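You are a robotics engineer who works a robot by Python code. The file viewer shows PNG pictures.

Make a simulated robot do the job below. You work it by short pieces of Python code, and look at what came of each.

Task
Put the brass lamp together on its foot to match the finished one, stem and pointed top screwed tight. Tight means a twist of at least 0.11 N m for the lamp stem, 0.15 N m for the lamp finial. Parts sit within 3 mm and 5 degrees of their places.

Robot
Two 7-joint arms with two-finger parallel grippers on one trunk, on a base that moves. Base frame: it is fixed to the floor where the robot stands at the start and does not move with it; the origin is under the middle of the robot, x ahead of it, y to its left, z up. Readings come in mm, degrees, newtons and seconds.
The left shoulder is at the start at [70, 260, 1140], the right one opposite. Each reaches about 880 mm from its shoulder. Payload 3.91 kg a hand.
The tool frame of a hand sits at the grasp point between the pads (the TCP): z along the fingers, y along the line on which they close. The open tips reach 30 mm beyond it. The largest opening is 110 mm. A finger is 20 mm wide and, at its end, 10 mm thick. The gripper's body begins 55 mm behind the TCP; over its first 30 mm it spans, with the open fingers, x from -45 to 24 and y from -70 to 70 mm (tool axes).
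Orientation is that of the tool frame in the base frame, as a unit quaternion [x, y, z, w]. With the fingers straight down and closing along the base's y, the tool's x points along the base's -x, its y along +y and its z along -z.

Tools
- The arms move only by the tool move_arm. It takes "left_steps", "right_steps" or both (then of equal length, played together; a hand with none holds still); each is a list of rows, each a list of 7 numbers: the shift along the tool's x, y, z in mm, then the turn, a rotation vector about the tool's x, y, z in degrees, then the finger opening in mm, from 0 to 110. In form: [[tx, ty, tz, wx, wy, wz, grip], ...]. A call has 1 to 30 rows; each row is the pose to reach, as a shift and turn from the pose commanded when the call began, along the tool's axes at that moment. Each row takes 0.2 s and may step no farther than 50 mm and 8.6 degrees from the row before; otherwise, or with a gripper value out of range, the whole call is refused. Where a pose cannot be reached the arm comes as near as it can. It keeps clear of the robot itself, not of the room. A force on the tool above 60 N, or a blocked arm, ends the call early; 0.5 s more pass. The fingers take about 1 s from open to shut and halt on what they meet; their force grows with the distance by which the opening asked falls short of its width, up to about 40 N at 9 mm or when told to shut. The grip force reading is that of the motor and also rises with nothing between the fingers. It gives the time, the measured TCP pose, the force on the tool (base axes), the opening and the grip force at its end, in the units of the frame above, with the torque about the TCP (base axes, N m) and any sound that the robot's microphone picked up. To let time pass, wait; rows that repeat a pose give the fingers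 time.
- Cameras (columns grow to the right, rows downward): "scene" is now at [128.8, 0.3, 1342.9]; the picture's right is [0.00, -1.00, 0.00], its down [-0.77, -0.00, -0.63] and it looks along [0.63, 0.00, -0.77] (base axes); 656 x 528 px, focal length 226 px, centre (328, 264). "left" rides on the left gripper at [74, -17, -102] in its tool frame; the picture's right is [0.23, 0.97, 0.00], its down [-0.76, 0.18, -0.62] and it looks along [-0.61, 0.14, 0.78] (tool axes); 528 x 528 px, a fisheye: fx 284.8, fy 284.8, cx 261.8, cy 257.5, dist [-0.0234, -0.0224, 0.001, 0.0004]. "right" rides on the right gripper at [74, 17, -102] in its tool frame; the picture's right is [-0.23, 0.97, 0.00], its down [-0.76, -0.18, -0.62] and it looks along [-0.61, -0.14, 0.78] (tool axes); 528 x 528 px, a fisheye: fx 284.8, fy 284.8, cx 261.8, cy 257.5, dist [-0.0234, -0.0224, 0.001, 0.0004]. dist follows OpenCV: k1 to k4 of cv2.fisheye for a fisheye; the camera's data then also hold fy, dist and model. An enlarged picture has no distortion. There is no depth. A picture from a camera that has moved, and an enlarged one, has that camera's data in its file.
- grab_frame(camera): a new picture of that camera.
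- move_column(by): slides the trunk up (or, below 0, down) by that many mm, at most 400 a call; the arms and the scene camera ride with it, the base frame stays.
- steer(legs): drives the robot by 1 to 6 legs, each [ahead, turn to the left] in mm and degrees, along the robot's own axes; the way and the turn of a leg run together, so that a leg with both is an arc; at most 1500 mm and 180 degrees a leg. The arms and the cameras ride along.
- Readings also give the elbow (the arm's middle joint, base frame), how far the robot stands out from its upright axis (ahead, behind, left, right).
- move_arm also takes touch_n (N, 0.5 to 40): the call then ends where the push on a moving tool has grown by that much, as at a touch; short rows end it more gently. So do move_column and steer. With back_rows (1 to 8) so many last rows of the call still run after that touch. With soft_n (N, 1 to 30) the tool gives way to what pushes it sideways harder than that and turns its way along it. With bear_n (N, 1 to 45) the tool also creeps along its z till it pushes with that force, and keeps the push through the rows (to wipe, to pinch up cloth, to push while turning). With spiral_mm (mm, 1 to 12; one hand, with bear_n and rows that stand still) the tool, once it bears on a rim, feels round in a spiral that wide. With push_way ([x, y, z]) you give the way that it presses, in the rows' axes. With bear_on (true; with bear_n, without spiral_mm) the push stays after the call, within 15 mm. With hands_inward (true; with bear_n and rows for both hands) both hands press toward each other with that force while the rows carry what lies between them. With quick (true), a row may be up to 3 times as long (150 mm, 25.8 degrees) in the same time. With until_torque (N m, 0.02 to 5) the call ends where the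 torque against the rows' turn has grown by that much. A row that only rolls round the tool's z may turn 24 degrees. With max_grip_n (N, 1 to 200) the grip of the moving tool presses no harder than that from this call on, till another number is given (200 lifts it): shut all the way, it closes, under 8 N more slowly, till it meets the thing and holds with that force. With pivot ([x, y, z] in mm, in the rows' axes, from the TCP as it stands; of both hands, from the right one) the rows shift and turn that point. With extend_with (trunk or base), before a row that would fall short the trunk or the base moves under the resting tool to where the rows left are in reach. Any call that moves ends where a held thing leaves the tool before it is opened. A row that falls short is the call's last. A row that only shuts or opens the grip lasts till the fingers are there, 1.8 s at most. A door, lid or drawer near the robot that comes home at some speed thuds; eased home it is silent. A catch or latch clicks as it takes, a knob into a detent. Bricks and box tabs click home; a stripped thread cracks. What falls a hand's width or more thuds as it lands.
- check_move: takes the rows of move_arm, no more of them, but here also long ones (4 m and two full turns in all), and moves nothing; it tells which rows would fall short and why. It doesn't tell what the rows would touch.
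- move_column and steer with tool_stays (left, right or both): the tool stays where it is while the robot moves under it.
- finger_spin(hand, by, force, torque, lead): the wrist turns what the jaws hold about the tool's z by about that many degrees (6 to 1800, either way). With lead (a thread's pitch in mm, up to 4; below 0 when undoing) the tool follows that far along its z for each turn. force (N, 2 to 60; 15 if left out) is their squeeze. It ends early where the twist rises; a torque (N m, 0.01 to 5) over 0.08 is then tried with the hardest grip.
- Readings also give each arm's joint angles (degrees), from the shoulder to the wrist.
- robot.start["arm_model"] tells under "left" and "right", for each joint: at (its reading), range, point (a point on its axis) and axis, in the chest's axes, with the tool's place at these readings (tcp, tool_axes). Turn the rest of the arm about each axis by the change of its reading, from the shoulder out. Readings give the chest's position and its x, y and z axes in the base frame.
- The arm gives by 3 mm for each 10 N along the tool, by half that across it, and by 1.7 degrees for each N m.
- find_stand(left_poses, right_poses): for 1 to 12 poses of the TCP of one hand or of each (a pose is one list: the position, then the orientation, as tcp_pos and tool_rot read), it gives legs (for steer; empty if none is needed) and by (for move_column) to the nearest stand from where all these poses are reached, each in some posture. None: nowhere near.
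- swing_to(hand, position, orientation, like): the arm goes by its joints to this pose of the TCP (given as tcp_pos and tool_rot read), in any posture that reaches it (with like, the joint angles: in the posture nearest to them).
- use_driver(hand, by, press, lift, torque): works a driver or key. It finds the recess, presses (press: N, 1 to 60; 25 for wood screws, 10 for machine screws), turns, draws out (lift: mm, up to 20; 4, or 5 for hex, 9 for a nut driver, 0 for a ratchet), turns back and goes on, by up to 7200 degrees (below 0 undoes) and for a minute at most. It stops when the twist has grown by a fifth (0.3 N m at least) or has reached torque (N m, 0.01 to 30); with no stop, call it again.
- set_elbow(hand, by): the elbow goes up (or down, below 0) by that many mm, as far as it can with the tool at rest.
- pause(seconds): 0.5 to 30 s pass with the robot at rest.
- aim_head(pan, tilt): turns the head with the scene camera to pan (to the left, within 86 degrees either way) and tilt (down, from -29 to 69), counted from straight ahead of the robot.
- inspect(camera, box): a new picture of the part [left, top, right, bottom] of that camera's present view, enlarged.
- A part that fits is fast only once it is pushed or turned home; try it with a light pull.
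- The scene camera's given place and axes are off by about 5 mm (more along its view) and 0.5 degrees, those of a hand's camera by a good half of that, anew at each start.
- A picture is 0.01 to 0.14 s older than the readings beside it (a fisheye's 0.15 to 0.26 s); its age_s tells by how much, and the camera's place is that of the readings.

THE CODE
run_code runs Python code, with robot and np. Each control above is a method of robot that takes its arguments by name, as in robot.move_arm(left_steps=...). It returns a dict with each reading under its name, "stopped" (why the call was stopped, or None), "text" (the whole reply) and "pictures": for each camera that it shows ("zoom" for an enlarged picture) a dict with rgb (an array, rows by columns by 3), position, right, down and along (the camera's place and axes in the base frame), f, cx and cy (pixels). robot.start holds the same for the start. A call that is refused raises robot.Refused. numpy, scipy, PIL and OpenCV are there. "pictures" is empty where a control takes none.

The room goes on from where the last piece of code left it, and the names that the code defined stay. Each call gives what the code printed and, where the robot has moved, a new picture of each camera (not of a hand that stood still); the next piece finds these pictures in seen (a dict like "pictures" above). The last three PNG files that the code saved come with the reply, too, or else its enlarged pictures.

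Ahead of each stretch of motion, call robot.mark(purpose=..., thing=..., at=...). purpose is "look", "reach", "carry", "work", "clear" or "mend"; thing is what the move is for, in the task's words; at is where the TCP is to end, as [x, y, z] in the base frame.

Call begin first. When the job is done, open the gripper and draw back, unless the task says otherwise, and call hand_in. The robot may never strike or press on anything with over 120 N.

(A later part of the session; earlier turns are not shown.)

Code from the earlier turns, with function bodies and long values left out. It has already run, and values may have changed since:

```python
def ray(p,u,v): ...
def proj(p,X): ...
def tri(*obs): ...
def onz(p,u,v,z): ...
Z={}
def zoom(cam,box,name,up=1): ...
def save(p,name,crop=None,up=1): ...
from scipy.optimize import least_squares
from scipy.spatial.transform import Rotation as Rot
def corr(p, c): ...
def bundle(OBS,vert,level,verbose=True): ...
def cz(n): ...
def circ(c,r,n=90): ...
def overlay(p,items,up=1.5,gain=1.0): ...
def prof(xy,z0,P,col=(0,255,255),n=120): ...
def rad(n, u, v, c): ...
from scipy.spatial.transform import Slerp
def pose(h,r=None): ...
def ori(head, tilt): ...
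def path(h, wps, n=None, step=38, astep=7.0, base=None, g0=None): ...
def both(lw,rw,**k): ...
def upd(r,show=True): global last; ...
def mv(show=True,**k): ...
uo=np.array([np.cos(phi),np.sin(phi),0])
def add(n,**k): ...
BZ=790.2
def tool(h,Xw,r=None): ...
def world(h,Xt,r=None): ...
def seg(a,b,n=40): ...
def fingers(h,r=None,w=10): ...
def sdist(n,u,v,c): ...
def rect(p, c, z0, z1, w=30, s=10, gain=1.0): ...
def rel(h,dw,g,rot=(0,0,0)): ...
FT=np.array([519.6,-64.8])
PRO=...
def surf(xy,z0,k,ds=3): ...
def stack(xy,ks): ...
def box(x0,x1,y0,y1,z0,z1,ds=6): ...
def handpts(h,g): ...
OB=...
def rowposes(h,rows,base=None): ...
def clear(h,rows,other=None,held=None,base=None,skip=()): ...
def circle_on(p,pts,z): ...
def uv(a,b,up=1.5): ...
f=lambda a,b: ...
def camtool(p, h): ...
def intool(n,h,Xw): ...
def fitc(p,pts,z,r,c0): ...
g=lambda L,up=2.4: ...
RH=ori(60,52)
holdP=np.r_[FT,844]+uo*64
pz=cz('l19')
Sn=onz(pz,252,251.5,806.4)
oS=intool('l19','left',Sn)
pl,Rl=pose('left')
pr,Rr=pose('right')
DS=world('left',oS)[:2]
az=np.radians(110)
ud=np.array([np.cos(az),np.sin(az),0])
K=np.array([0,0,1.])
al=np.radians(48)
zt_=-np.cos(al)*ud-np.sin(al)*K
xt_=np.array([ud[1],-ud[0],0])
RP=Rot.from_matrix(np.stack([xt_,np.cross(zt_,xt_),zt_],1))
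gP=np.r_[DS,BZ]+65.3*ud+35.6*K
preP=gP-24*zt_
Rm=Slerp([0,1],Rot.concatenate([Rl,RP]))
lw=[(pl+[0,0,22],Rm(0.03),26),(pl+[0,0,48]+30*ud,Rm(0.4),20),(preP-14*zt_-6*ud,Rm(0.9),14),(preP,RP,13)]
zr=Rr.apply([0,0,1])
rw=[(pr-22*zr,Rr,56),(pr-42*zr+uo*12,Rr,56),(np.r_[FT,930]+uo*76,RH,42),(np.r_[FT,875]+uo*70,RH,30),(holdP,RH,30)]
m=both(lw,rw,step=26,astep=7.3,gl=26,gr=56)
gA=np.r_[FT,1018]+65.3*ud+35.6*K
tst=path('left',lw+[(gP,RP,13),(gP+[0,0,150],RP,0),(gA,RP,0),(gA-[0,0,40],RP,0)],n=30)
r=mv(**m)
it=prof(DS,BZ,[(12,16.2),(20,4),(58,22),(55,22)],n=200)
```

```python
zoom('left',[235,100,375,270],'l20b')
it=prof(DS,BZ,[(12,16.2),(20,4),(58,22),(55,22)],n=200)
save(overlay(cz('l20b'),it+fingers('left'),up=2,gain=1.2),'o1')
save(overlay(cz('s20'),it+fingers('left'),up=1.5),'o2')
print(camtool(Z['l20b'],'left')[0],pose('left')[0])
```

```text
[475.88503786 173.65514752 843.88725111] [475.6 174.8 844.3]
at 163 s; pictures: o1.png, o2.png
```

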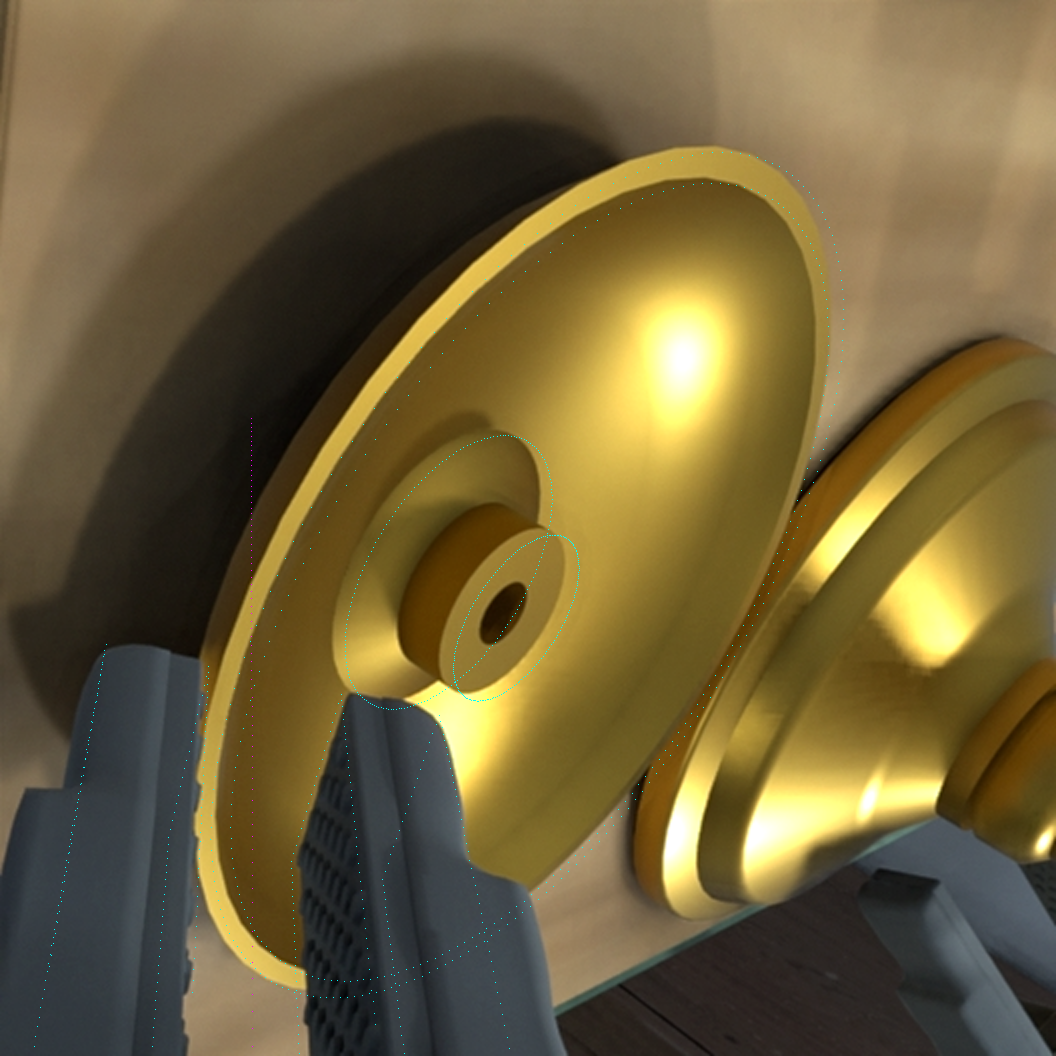

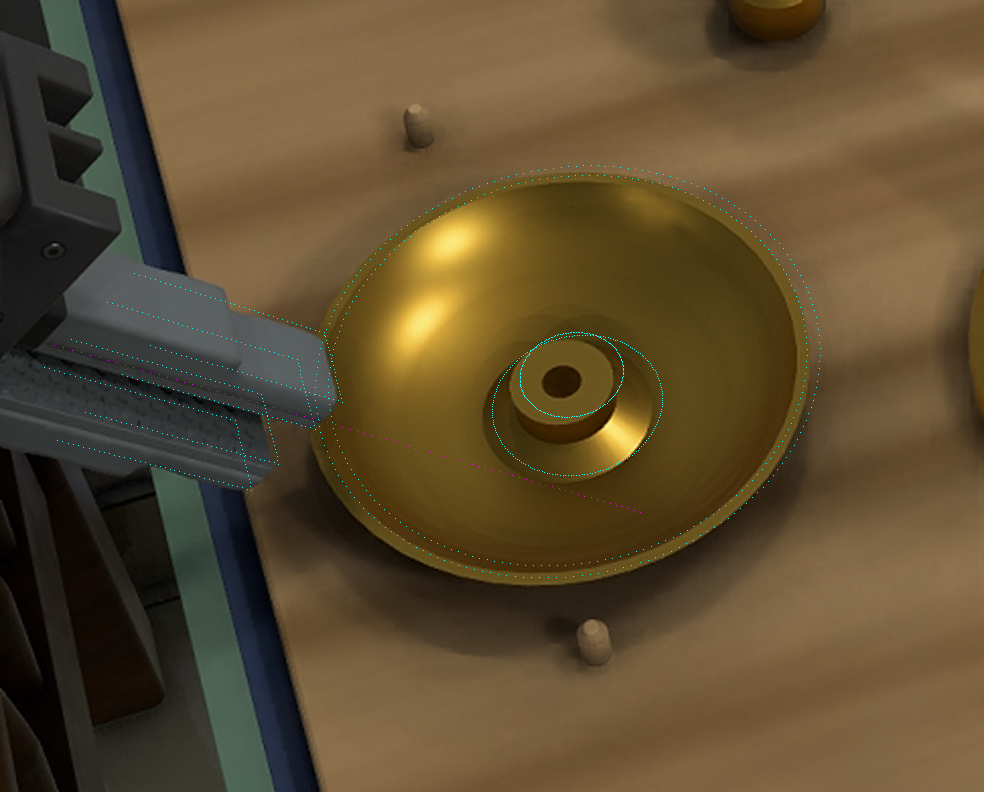

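```python
from scipy.ndimage import map_coordinates, gaussian_filter
def ring(x,r,h,a):
    R=Rot.from_rotvec(np.radians([x[3],x[4],0]))
    return R.apply(np.stack([r*np.cos(a),r*np.sin(a),h+0*a],1))+x[:3]
def edgefit(pics,rings,x0,free=(0,1,2,3,4),wins=(8,5,3,2,2),thr=2.0):
    x=np.array(x0,float);free=list(free)
    G=[gaussian_filter(p['rgb'].astype(float),(1,1,0)) for p in pics]
    for w in wins:
        ob=[]
        for p,im in zip(pics,G):
            for r,h,n in rings:
                a=np.linspace(0,2*np.pi,n,endpoint=False)
                P=proj(p,ring(x,r,h,a));T=proj(p,ring(x,r,h,a+0.01))-P;T/=np.linalg.norm(T,axis=1)[:,None];N=np.c_[T[:,1],-T[:,0]]
                s=np.arange(-w-0.5,w+0.51,0.25);Q=P[:,None]+s[None,:,None]*N[:,None]
                V=np.stack([map_coordinates(im[...,c],[Q[...,1],Q[...,0]],order=1,mode='nearest') for c in range(3)],-1)
                D=np.linalg.norm(V[:,4:]-V[:,:-4],axis=-1);k=D.argmax(1);d=s[2:-2][k]
                ok=(D.max(1)>thr)&(k>0)&(k<D.shape[1]-1)&(P>3).all(1)&(P[:,0]<im.shape[1]-3)&(P[:,1]<im.shape[0]-3)
                ob.append((p,r,h,a[ok],(P+d[:,None]*N)[ok],N[ok]))
        def res(y):
            z=x.copy();z[free]=y
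            return np.concatenate([((proj(p,ring(z,r,h,a))-E)*N).sum(1) for p,r,h,a,E,N in ob if len(a)])
        s=least_squares(res,x[free],loss='cauchy',f_scale=0.7);x[free]=s.x
    return x,round(float(np.median(np.abs(s.fun))),2),len(s.fun)
def show(p,x,rings,up=1.5,extra=[]): return overlay(p,[(ring(x,r,h,np.linspace(0,6.283,2*n)),(0,255,255)) for r,h,n in rings]+extra,up=up)
# calibrate the dish's rings on the earlier top view
best=None
for R1 in (57.0,57.4,57.8):
  for hr in (21.5,22.2,22.9):
    RG=[(R1,hr,90),(R1-3,hr,90),(11.85,16.2,30),(4.5,16.2,16)]
    f1=edgefit([cz('l14')],RG,[502.8,97.8,BZ,0,0],free=(0,1,2),wins=(3,2,2))
    c0=onz(cz('l20b'),251.5,306.5,806.4)
    f2=edgefit([cz('l20b')],RG,[c0[0],c0[1],BZ,0,0],wins=(4,3,2,2))
    print(R1,hr,f1[0].round(1),f1[1:],f2[0].round(1),f2[1:])
```

```text
57.0 21.5 [503.1  96.9 792.4   0.    0. ] (0.3, 183) [ 5.037e+02  9.950e+01  7.904e+02 -3.000e-01 -1.000e-01] (0.24, 170)
57.0 22.2 [503.1  96.9 791.8   0.    0. ] (0.25, 184) [ 5.036e+02  9.950e+01  7.897e+02 -3.000e-01 -1.000e-01] (0.25, 192)
57.0 22.9 [503.1  96.9 791.2   0.    0. ] (0.27, 184) [ 5.035e+02  9.910e+01  7.896e+02 -1.000e+00  2.000e-01] (0.47, 176)
57.4 21.5 [503.   97.4 791.4   0.    0. ] (0.27, 184) [ 5.036e+02  9.820e+01  7.897e+02 -3.000e-01 -1.000e-01] (0.23, 171)
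57.4 22.2 [502.9  97.4 790.8   0.    0. ] (0.25, 184) [ 5.035e+02  9.830e+01  7.890e+02 -3.000e-01 -1.000e-01] (0.24, 188)
57.4 22.9 [502.9  97.4 790.2   0.    0. ] (0.28, 185) [ 5.034e+02  9.790e+01  7.889e+02 -1.000e+00  2.000e-01] (0.45, 175)
57.8 21.5 [502.8  97.9 790.3   0.    0. ] (0.26, 184) [ 5.034e+02  9.700e+01  7.890e+02 -3.000e-01 -1.000e-01] (0.22, 161)
57.8 22.2 [502.8  97.9 789.8   0.    0. ] (0.26, 184) [ 5.034e+02  9.700e+01  7.884e+02 -3.000e-01 -1.000e-01] (0.25, 188)
57.8 22.9 [502.8  97.9 789.2   0.    0. ] (0.26, 184) [ 5.033e+02  9.660e+01  7.882e+02 -1.000e+00  2.000e-01] (0.28, 174)
at 163 s; pictures: none, as the robot has not moved
```

```python
RG=[(57.5,22,90),(54.5,22,90),(11.85,16.2,30),(4.5,16.2,16)]
xD=edgefit([cz('l20b')],RG,[503.5,98,789.2,0,0],free=(0,1,2),wins=(3,2,2))[0]
rim=intool('l20b','left',xD[:3]+56*ud+22*K);cen=intool('l20b','left',xD[:3]);print(xD.round(1),rim.round(1),cen.round(1))
sh=np.array([cen[0],rim[1]+2.7,rim[2]-16]);print(sh.round(1))
fr=[0.12,0.28,0.44,0.58,0.7,0.82,0.92,1.0];lat=[0.5,1,1,1,1,1,1,1]
rows=[[float(sh[0]*b),float(sh[1]*b),float(sh[2]*a),0,0,0,13] for a,b in zip(fr,lat)]
robot.mark(purpose="reach",thing="dish (by its rim)",at=[float(a) for a in world('left',sh)])
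r=mv(left_steps=rows,touch_n=4)
zoom('left',[225,110,385,290],'l21');zoom('scene',[250,250,330,315],'s21')
```

```text
[503.5  98.5 789.3   0.    0. ] [ 0.4 -4.1 40.3] [ 0.5 22.7 94.2]
[ 0.5 -1.4 24.3]
t: 165.2
left_tcp_pos: [481.0, 158.4, 824.5]
left_tool_rot: [0.919, 0.162, 0.061, 0.354]
left_wrist_force: [-0.2, 0.1, 0.3]
left_moment: [-0.01, -0.02, -0.02]
left_finger_gap: 13.2
left_gripper_force: 0.1
left_joint angles: [87.4, 49.2, -112.9, 118.9, -26.1, -8.0, -10.7]
left_elbow: [339.9, 531.8, 1112.8]
right_tcp_pos: [487.7, -119.2, 844.9]
right_tool_rot: [0.779, 0.448, 0.38, -0.219]
right_wrist_force: [0.4, -0.4, -0.5]
right_moment: [-0.04, 0.02, -0.01]
right_finger_gap: 30.2
right_gripper_force: 0.1
right_joint angles: [73.4, 49.7, -97.5, 123.6, -22.7, -21.9, -98.9]
right_elbow: [324.1, -529.5, 1054.0]
left joints allow a turn about the tool's z of: [160.0, -180.0]
trunk travel left (down, up): [-646.0, 294.0]
robot x, y, heading: [3.1, -3.4, 0.1]
stands out: [547.0, 284.0, 603.0, 598.0]
chest position: [0.4, 0.1, 1135.3]
chest axes: [[1.0, 0.0, -0.0001], [0.0, 1.0, -0.0001], [0.0001, 0.0001, 1.0]]
head pan, tilt: [0.2, 50.7]
at 165 s; pictures: scene, left, 132_zoom.png, 133_zoom.png
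```

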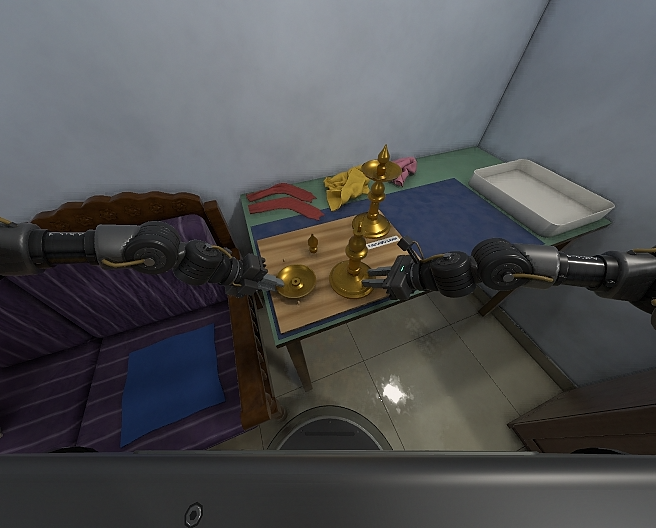

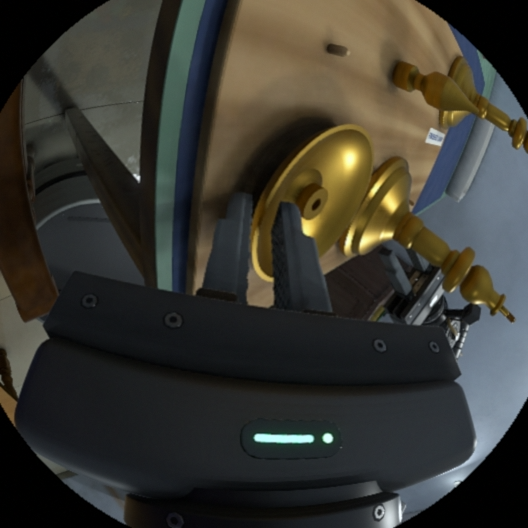

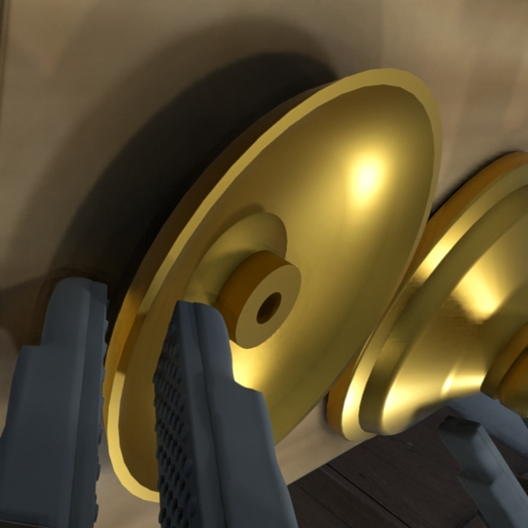

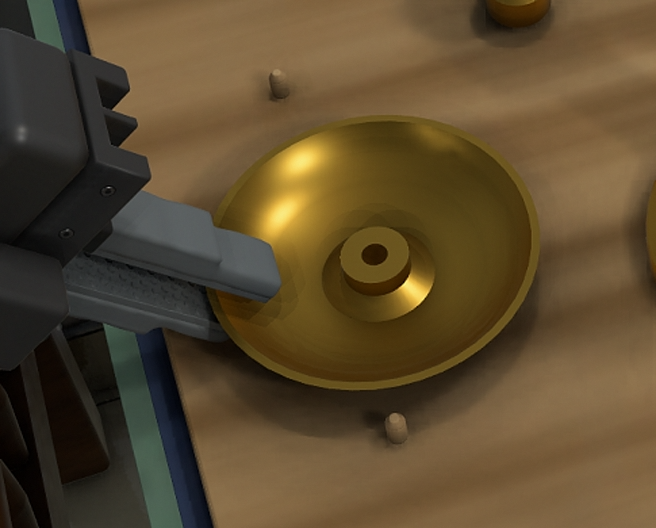

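```python
def dishfit(n,hole,x0=None,wins=(5,3,2,2)):
    p=cz(n)
    if x0 is None:
        c0=onz(p,*hole,pose('left')[0][2]-19.4);x0=[c0[0],c0[1],c0[2]-16.2,0,0]
    return edgefit([p],RG,x0,wins=wins)
f0=dishfit('l21',(269.5,308));print(f0,'rim in tool',intool('l21','left',f0[0][:3]+56*ud+22*K).round(1))
r=mv(left_steps=[[0,0,0,0,0,0,0]])
zoom('left',[225,110,385,290],'l22');zoom('scene',[250,250,330,315],'s22')
```

```text
(array([ 5.01774762e+02,  9.80813492e+01,  7.89487011e+02,  4.04011005e-02,
       -1.37452403e-01]), 0.25, 187) rim in tool [-0.8 -2.3 16.4]
t: 165.7
left_tcp_pos: [481.4, 159.3, 825.2]
left_tool_rot: [0.918, 0.161, 0.061, 0.356]
left_wrist_force: [-0.4, 0.6, 0.8]
left_mean force: [-0.47, 0.58, 0.68]
left_moment: [-0.09, -0.06, -0.02]
left_finger_gap: 3.8
left_gripper_force: 39.4
left_joint angles: [87.3, 49.3, -112.9, 118.9, -26.0, -7.9, -10.9]
left_elbow: [335.6, 529.8, 1111.5]
right_tcp_pos: [487.7, -119.2, 844.9]
right_tool_rot: [0.778, 0.448, 0.381, -0.219]
right_wrist_force: [-0.2, 0.1, -1.0]
right_mean force: [0.14, 0.11, 0.02]
right_moment: [-0.01, 0.02, 0.02]
right_finger_gap: 30.2
right_gripper_force: 0.1
right_joint angles: [73.4, 49.7, -97.5, 123.6, -22.7, -21.9, -98.9]
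right_elbow: [324.1, -529.5, 1054.0]
left joints allow a turn about the tool's z of: [160.0, -180.0]
trunk travel left (down, up): [-646.0, 294.0]
robot x, y, heading: [3.1, -3.4, 0.1]
stands out: [547.0, 284.0, 604.0, 598.0]
chest position: [0.2, -0.0, 1135.4]
chest axes: [[1.0, 0.0001, 0.0001], [-0.0001, 1.0, 0.0], [-0.0001, 0.0, 1.0]]
head pan, tilt: [0.2, 50.7]
at 166 s; pictures: scene, left, 136_zoom.png, 137_zoom.png
```

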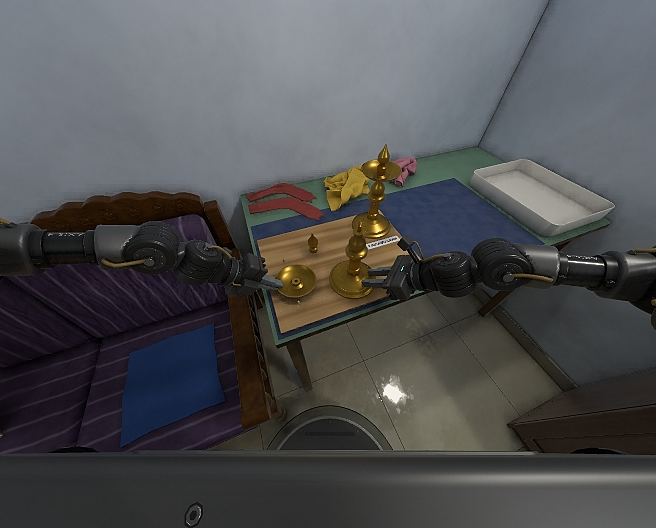

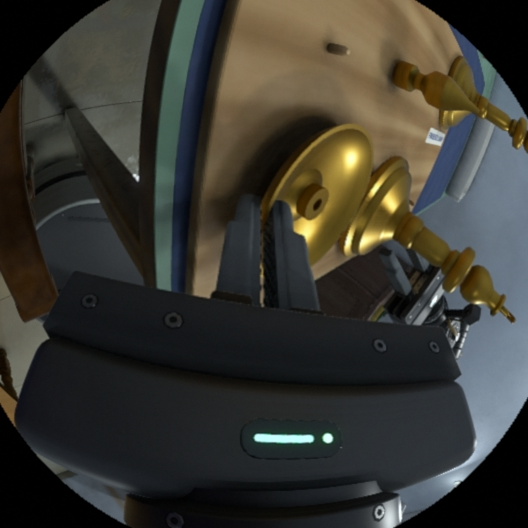

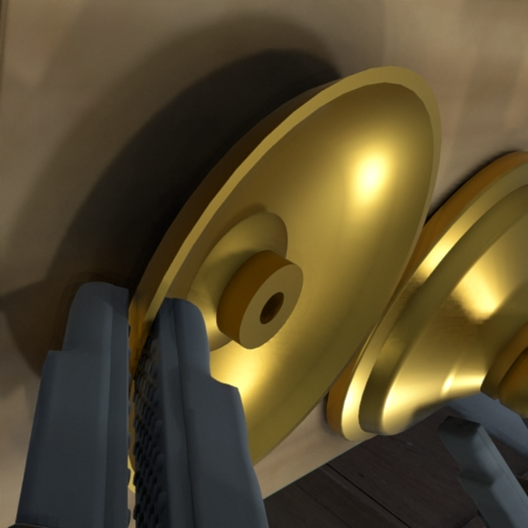

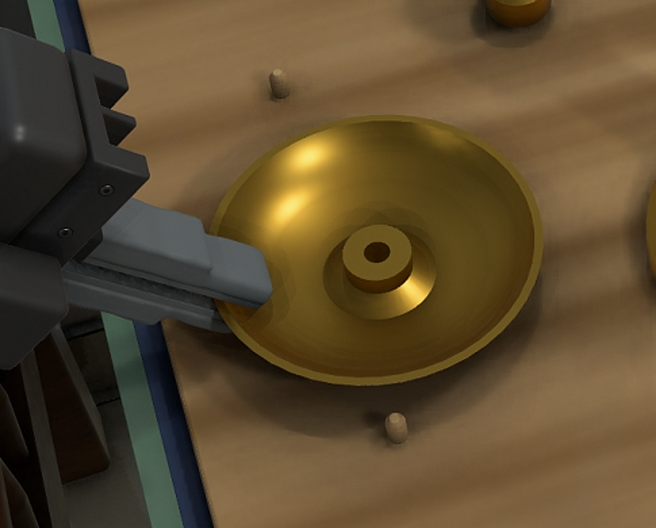

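```python
robot.mark(purpose="carry",thing="dish",at=[float(a) for a in gA])
r=mv(left_steps=[rel('left',[0,0,z],0) for z in (5,14,24,30)],show=False);print(r['stopped'],r['left_finger_gap'],r['left_wrist_force'],r['left_moment'],r['left_tcp_pos'])
zoom('left',[225,110,385,290],'l23');zoom('scene',[250,240,330,305],'s23')
```

```text
None 4.0 [-0.3, 0.0, -2.6] [0.22, 0.07, -0.03] [481.9, 159.6, 855.7]
at 167 s; pictures: scene, left, 140_zoom.png, 141_zoom.png
```

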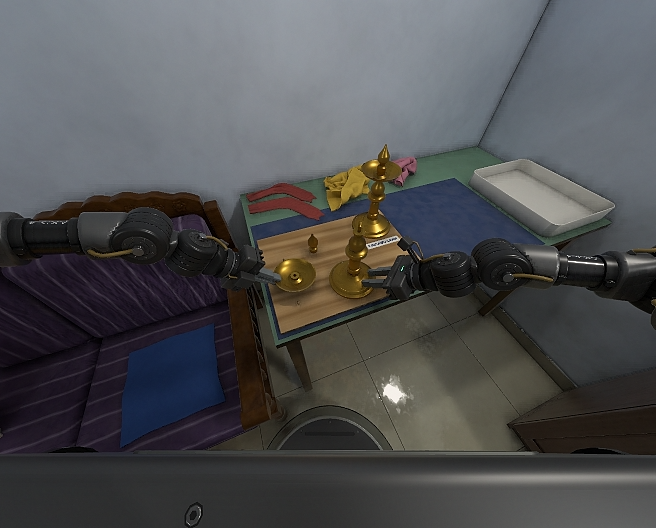

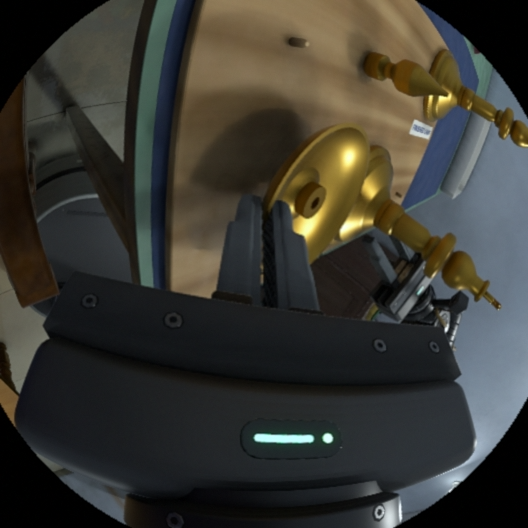

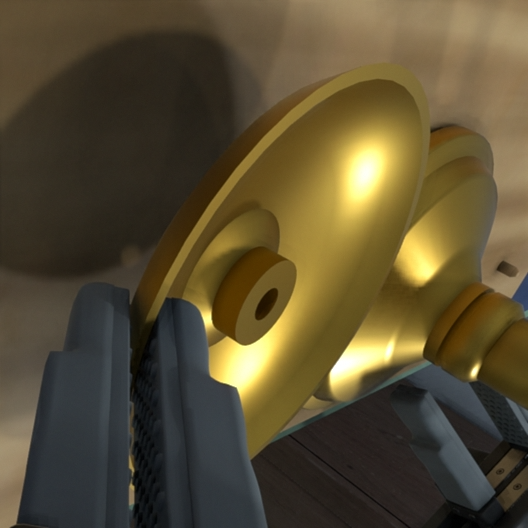

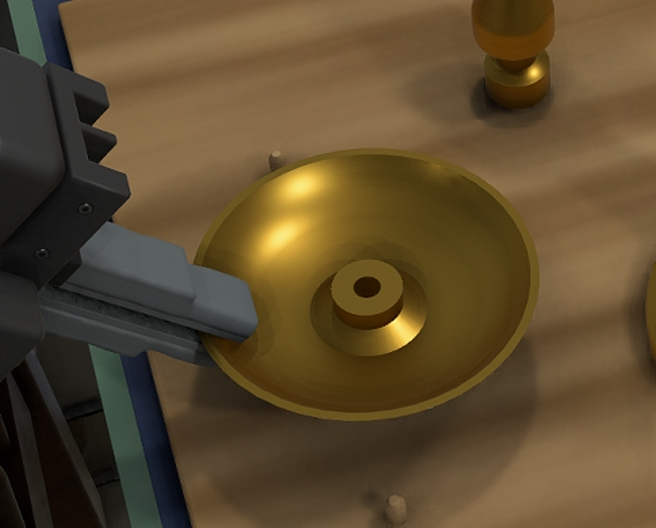

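```python
c0=onz(cz('l23'),266,304,835)
fL=edgefit([cz('l23')],RG,[c0[0],c0[1],818.8,3.5,1.2],wins=(8,6,4,3,2,2));print(fL)
c1=onz(cz('s23'),367.5,286.5,835)
fS=edgefit([cz('s23')],RG,[c1[0],c1[1],818.8,3.5,1.2],wins=(8,6,4,3,2,2));print(fS)
save(show(cz('l23'),fL[0],RG),'o1')
def inhand(n,x):
    p,R=camtool(Z[n],'left');return R.inv().apply(x[:3]-p),R.inv().apply(Rot.from_rotvec(np.radians([x[3],x[4],0])).apply(K))
oD,aD=inhand('l23',fL[0]);print(oD.round(1),aD.round(3))
def align(a,b):
    c=np.cross(a,b);s=np.linalg.norm(c);return Rot.from_rotvec(c/max(s,1e-9)*np.arctan2(s,a@b))
pl,Rl=pose('left')
RP2=align(Rl.apply(aD),K)*Rl;print(np.degrees((RP2*Rl.inv()).as_rotvec()).round(1))
gA=np.r_[FT,1018]-RP2.apply(oD)
heldS=align(K,aD).apply(surf([0,0],0,'dish'))+oD
OB.pop('dish',None)
lw=[(pl+[0,-6,70],Slerp([0,1],Rot.concatenate([Rl,RP2]))(0.5),0),(np.r_[(pl[:2]*0.7+gA[:2]*0.3),1045],RP2,0),(np.r_[(pl[:2]*0.2+gA[:2]*0.8),gA[2]+10],RP2,0),(gA,RP2,0)]
rows=path('left',lw,step=20,g0=0);print(len(rows),gA,clear('left',[x[:6]+[4] for x in rows],held=heldS));print(robot.check_move(left_steps=rows)['text'])
```

```text
(array([502.78111985,  98.0268605 , 816.96801931,   3.46715781,
         1.53838865]), 0.26, 167)
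(array([499.19618244,  97.77305055, 821.41905016,   3.54724455,
         1.78545426]), 0.24, 214)
[-0.4 23.1 70.7] [ 0.003  0.714 -0.7  ]
[-3.6 -1.6 -0. ]
18 [ 497.11808683   -1.98948632 1050.99961779] {'finished': (130.7, 'held', 17), 'lamp': (8.1, 'held', 17), 'fin': (64.7, 'held', 0), 'hand': (49.1, 'held', 17), 'board': (37.9, 'held', 0)}
every row is in reach
at 167 s; pictures: scene, o1.png
```

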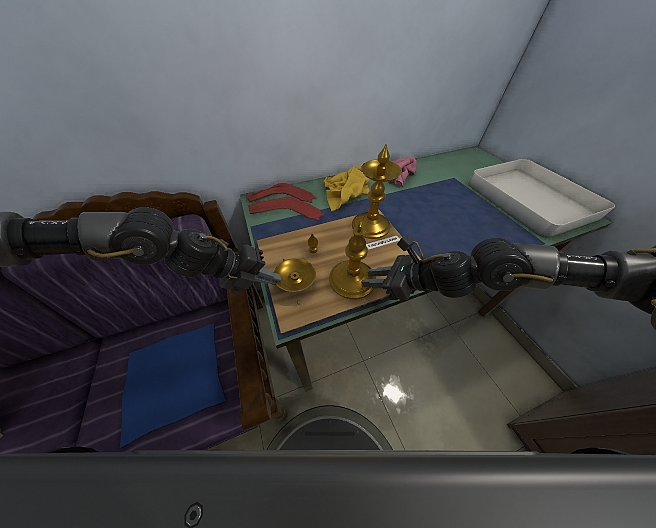

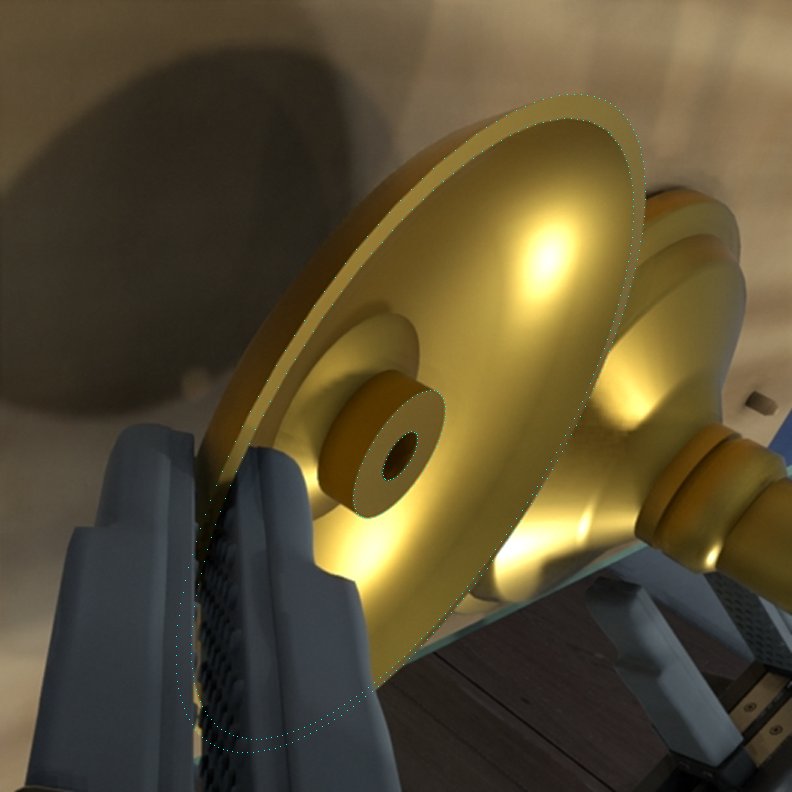

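```python
p,R=pose('right');pw=R.inv().apply([0,0,-1])
robot.mark(purpose="work",thing="lamp foot (hold it down)",at=[float(p[0]),float(p[1]),840.])
r=mv(right_steps=[[0,0,0,0,0,0,30]]*5,bear_n=16,bear_on=True,push_way=[float(a) for a in pw],show=False);print(r['stopped'],r['right_tcp_pos'],r['right_wrist_force'],r.get('right_still pressing with'))
robot.mark(purpose="carry",thing="dish",at=[float(a) for a in gA])
r=mv(left_steps=rows)
zoom('left',[190,110,390,310],'l24');zoom('scene',[320,185,405,270],'s24')
```

```text
None [487.1, -120.1, 838.7] [-0.6, -1.2, 16.7] 16
t: 172.8
left_tcp_pos: [497.3, -1.8, 1051.4]
left_tool_rot: [0.907, 0.161, 0.069, 0.384]
left_wrist_force: [-0.4, 0.4, -3.3]
left_moment: [0.2, 0.06, 0.01]
left_finger_gap: 4.0
left_gripper_force: 40.0
left_joint angles: [111.9, 27.6, -99.7, 118.4, -39.0, -1.9, 26.5]
left_elbow: [397.5, 411.4, 1264.2]
right_tcp_pos: [487.1, -120.0, 838.7]
right_tool_rot: [0.774, 0.446, 0.39, -0.221]
right_wrist_force: [-0.3, -1.5, 16.9]
right_still pressing with: 16
right_moment: [0.13, -0.21, -0.09]
right_finger_gap: 30.2
right_gripper_force: 0.1
right_joint angles: [71.4, 49.8, -97.3, 122.8, -20.4, -22.0, -101.6]
right_elbow: [321.3, -532.2, 1046.9]
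left joints allow a turn about the tool's z of: [200.0, -150.0]
trunk travel left (down, up): [-646.0, 294.0]
robot x, y, heading: [3.1, -3.4, 0.1]
stands out: [560.0, 284.0, 475.0, 599.0]
chest position: [-2.1, -0.9, 1135.7]
chest axes: [[1.0, 0.0, 0.001], [0.0, 1.0, 0.0], [-0.001, 0.0, 1.0]]
head pan, tilt: [0.2, 50.7]
at 173 s; pictures: scene, right, left, 147_zoom.png, 148_zoom.png
```

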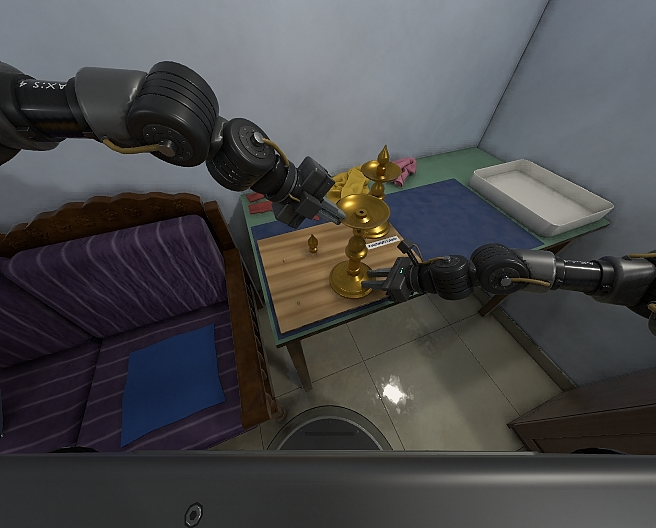

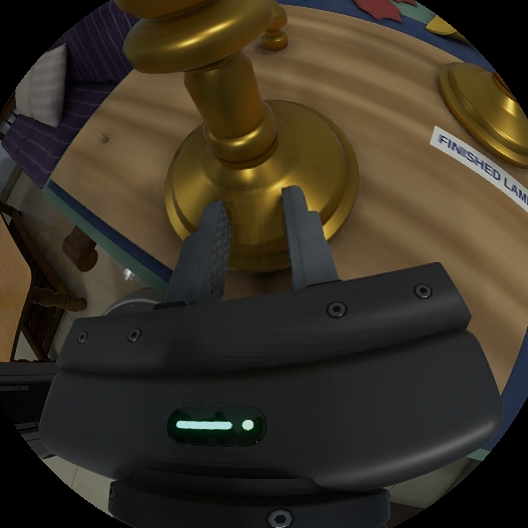

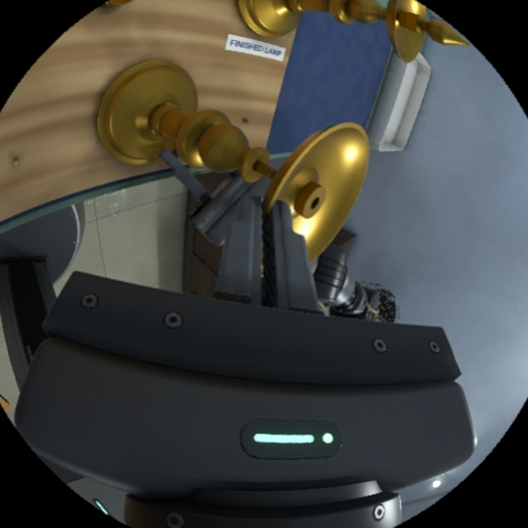

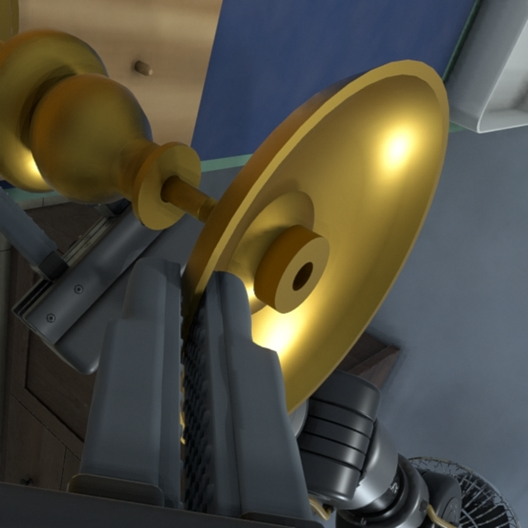

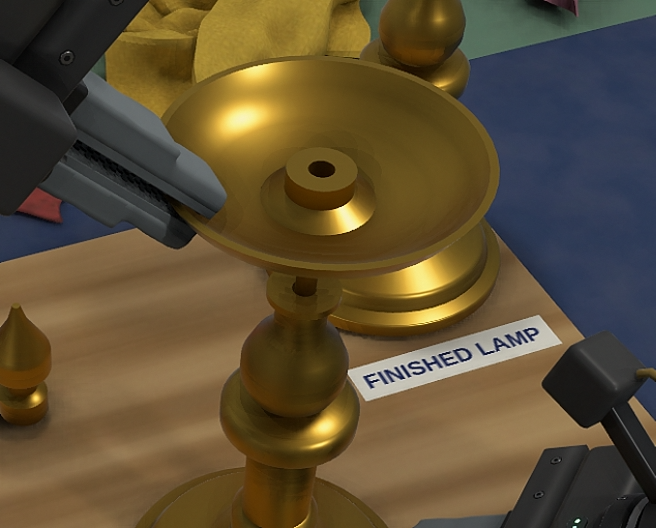

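```python
pt,Rt=camtool(Z['l24'],'left');c=pt+Rt.apply(oD)
fL=edgefit([cz('l24')],RG,[*c,0,0],wins=(6,4,3,2,2));print(fL,inhand('l24',fL[0]))
c1=onz(cz('s24'),322,169.5,1034.2)
fS=edgefit([cz('s24')],RG,[c1[0],c1[1],1018,0,0],wins=(6,4,3,2,2));print(fS)
zoom('left',[225,130,345,250],'l24b');zoom('scene',[340,200,380,250],'s24b')
save(np.hstack([rect(cz('l24b'),FT,950,1050,w=25,s=10),rect(cz('s24b'),FT,950,1050,w=25,s=10)]),'o1')
```

```text
(array([ 5.20568489e+02, -6.38746002e+01,  1.01839682e+03, -2.49281359e-01,
        1.47282101e-01]), 0.25, 167) (array([-0.43256722, 22.95110366, 70.85577664]), array([ 0.00347399,  0.71665714, -0.697417  ]))
(array([ 5.15796754e+02, -6.42416885e+01,  1.02114897e+03, -5.68798050e-02,
        3.57542476e-01]), 0.24, 203)
at 173 s; pictures: o1.png
```

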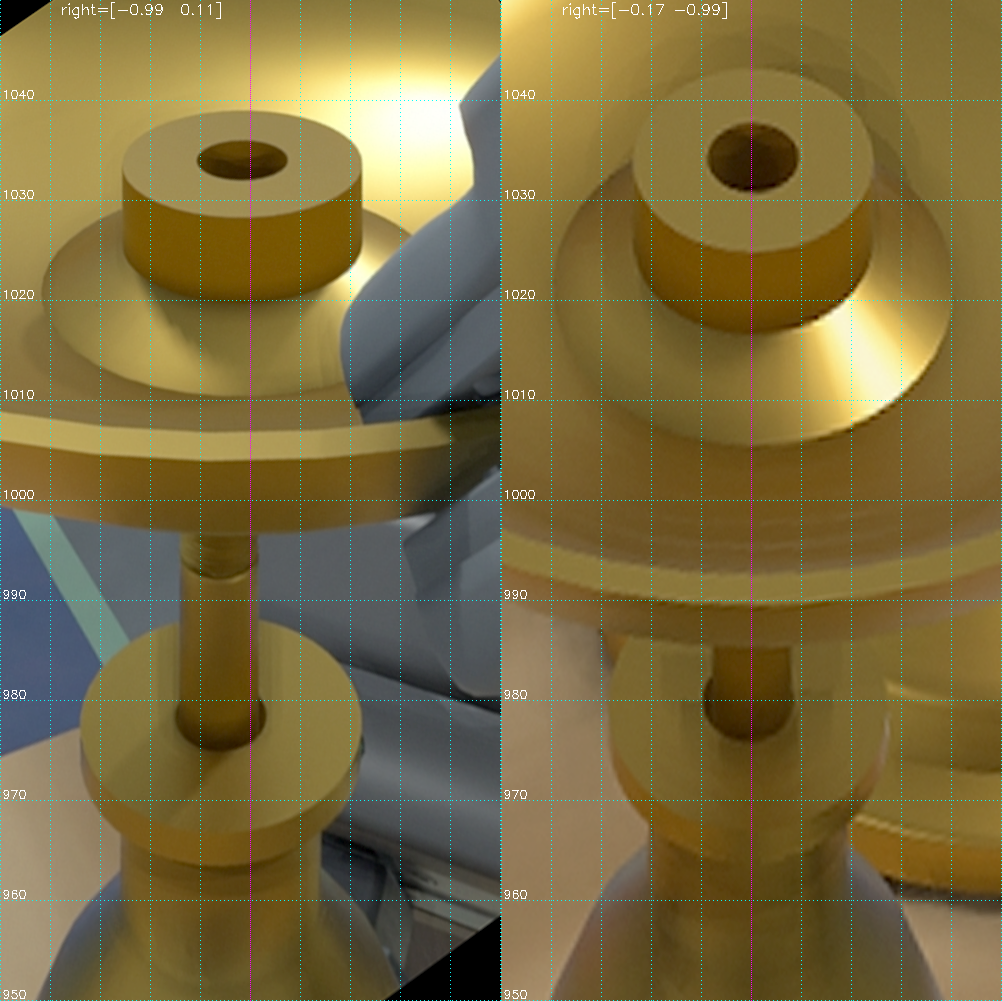

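```python
dx,dy=2.2,-0.3
zs=[1,3.5,6,8.5,11,14,17,20,23,26,29,32,35,37,39,41,43]
rows=[rel('left',[dx,dy,-z],0) for z in zs]
p,R=pose('left')
robot.mark(purpose="carry",thing="dish",at=[float(p[0]+dx),float(p[1]+dy),float(p[2]-38)])
r=mv(left_steps=rows,touch_n=4)
zoom('left',[225,130,345,250],'l25');zoom('scene',[320,190,405,275],'s25')
save(np.hstack([rect(cz('l25'),FT,930,1030,w=25,s=10),rect(cz('s25'),FT,930,1030,w=25,s=10)]),'o1')
```

```text
t: 175.5
left_tcp_pos: [499.3, -1.9, 1028.4]
left_tool_rot: [0.907, 0.16, 0.07, 0.384]
left_wrist_force: [0.0, 0.7, -2.7]
left_moment: [0.17, 0.07, -0.01]
left_finger_gap: 4.0
left_gripper_force: 40.2
left_joint angles: [110.1, 27.4, -102.1, 118.5, -36.8, -4.2, 24.7]
left_elbow: [403.2, 407.6, 1249.9]
right_tcp_pos: [487.1, -119.9, 838.7]
right_tool_rot: [0.774, 0.446, 0.39, -0.221]
right_wrist_force: [-0.9, -2.5, 16.3]
right_still pressing with: 16
right_moment: [0.16, -0.19, -0.04]
right_finger_gap: 30.3
right_gripper_force: 0.0
right_joint angles: [71.5, 49.8, -97.3, 122.9, -20.5, -22.0, -101.4]
right_elbow: [323.5, -531.0, 1049.6]
left joints allow a turn about the tool's z of: [200.0, -150.0]
trunk travel left (down, up): [-646.0, 294.0]
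robot x, y, heading: [3.1, -3.4, 0.1]
stands out: [562.0, 284.0, 475.0, 599.0]
chest position: [-1.1, -0.2, 1135.0]
chest axes: [[1.0, 0.0, 0.0011], [0.0, 1.0, 0.0], [-0.0011, 0.0, 1.0]]
head pan, tilt: [0.2, 50.7]
stopped in row 11 (left hand): the force on the tool changed by as much as was asked; the commanded pose now lies on the row's line, as far along as the tool got
at 176 s; pictures: scene, left, o1.png
```

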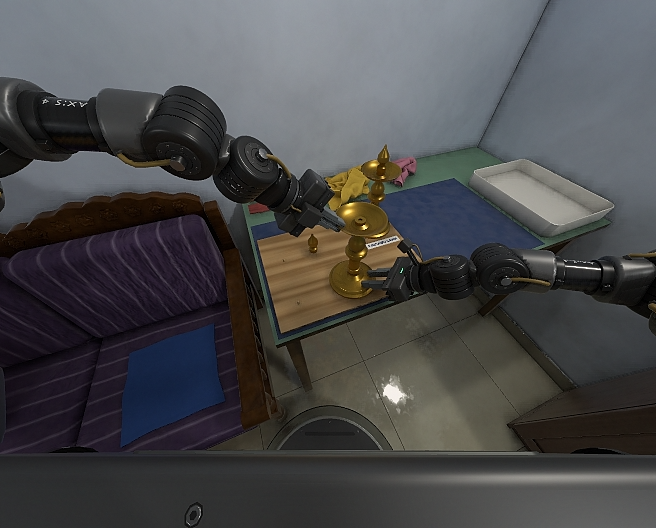

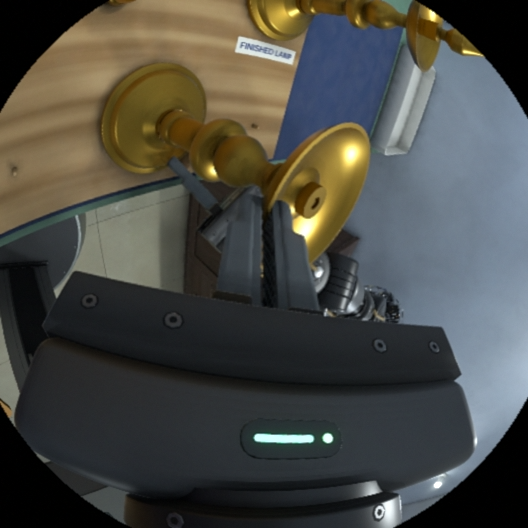

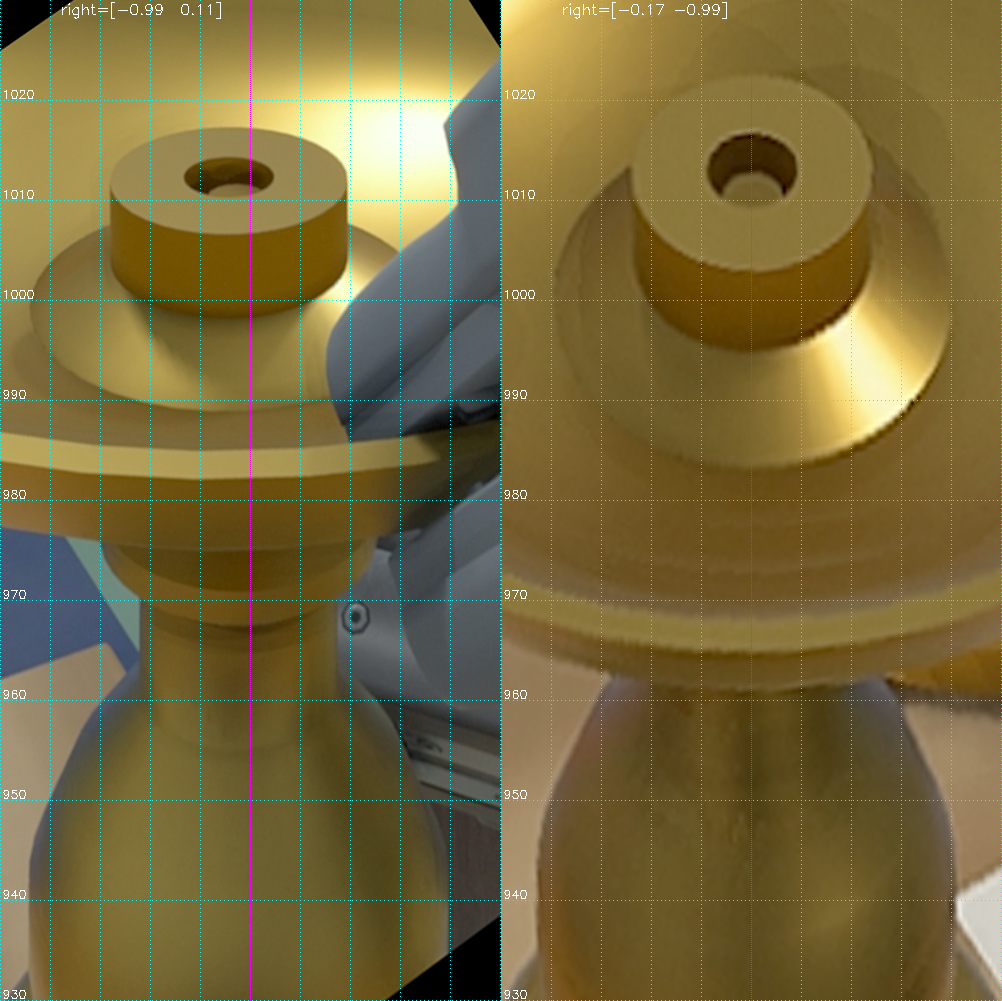

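```python
dx,dy=-0.8,0.0
zs=[-0.5,1,3,6,9,12,14,16,18,20]
r=mv(left_steps=[rel('left',[dx,dy,-z],0) for z in zs],touch_n=4)
zoom('left',[225,130,345,250],'l26');zoom('scene',[320,190,405,275],'s26')
save(np.hstack([rect(cz('l26'),FT,930,1030,w=25,s=10),rect(cz('s26'),FT,930,1030,w=25,s=10)]),'o1')
```

```text
t: 178.2
left_tcp_pos: [498.5, -1.0, 1011.7]
left_tool_rot: [0.906, 0.16, 0.07, 0.385]
left_wrist_force: [0.0, -0.1, -1.2]
left_moment: [0.1, 0.08, 0.02]
left_finger_gap: 4.0
left_gripper_force: 40.2
left_joint angles: [107.9, 27.5, -102.5, 118.9, -36.2, -6.1, 23.2]
left_elbow: [405.5, 407.8, 1235.3]
right_tcp_pos: [487.1, -119.9, 838.7]
right_tool_rot: [0.774, 0.446, 0.39, -0.221]
right_wrist_force: [-0.1, -1.8, 16.1]
right_still pressing with: 16
right_moment: [0.17, -0.18, -0.04]
right_finger_gap: 30.3
right_gripper_force: 0.0
right_joint angles: [71.5, 49.8, -97.3, 122.9, -20.5, -22.0, -101.4]
right_elbow: [323.5, -531.0, 1049.6]
left joints allow a turn about the tool's z of: [200.0, -150.0]
trunk travel left (down, up): [-646.0, 294.0]
robot x, y, heading: [3.1, -3.4, 0.1]
stands out: [561.0, 284.0, 476.0, 599.0]
chest position: [-1.2, -0.2, 1135.0]
chest axes: [[1.0, 0.0, 0.0012], [0.0, 1.0, -0.0001], [-0.0012, 0.0001, 1.0]]
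head pan, tilt: [0.2, 50.7]
stopped in row 10 (left hand): the force on the tool changed by as much as was asked; the commanded pose now lies on the row's line, as far along as the tool got
at 178 s; pictures: scene, left, o1.png
```

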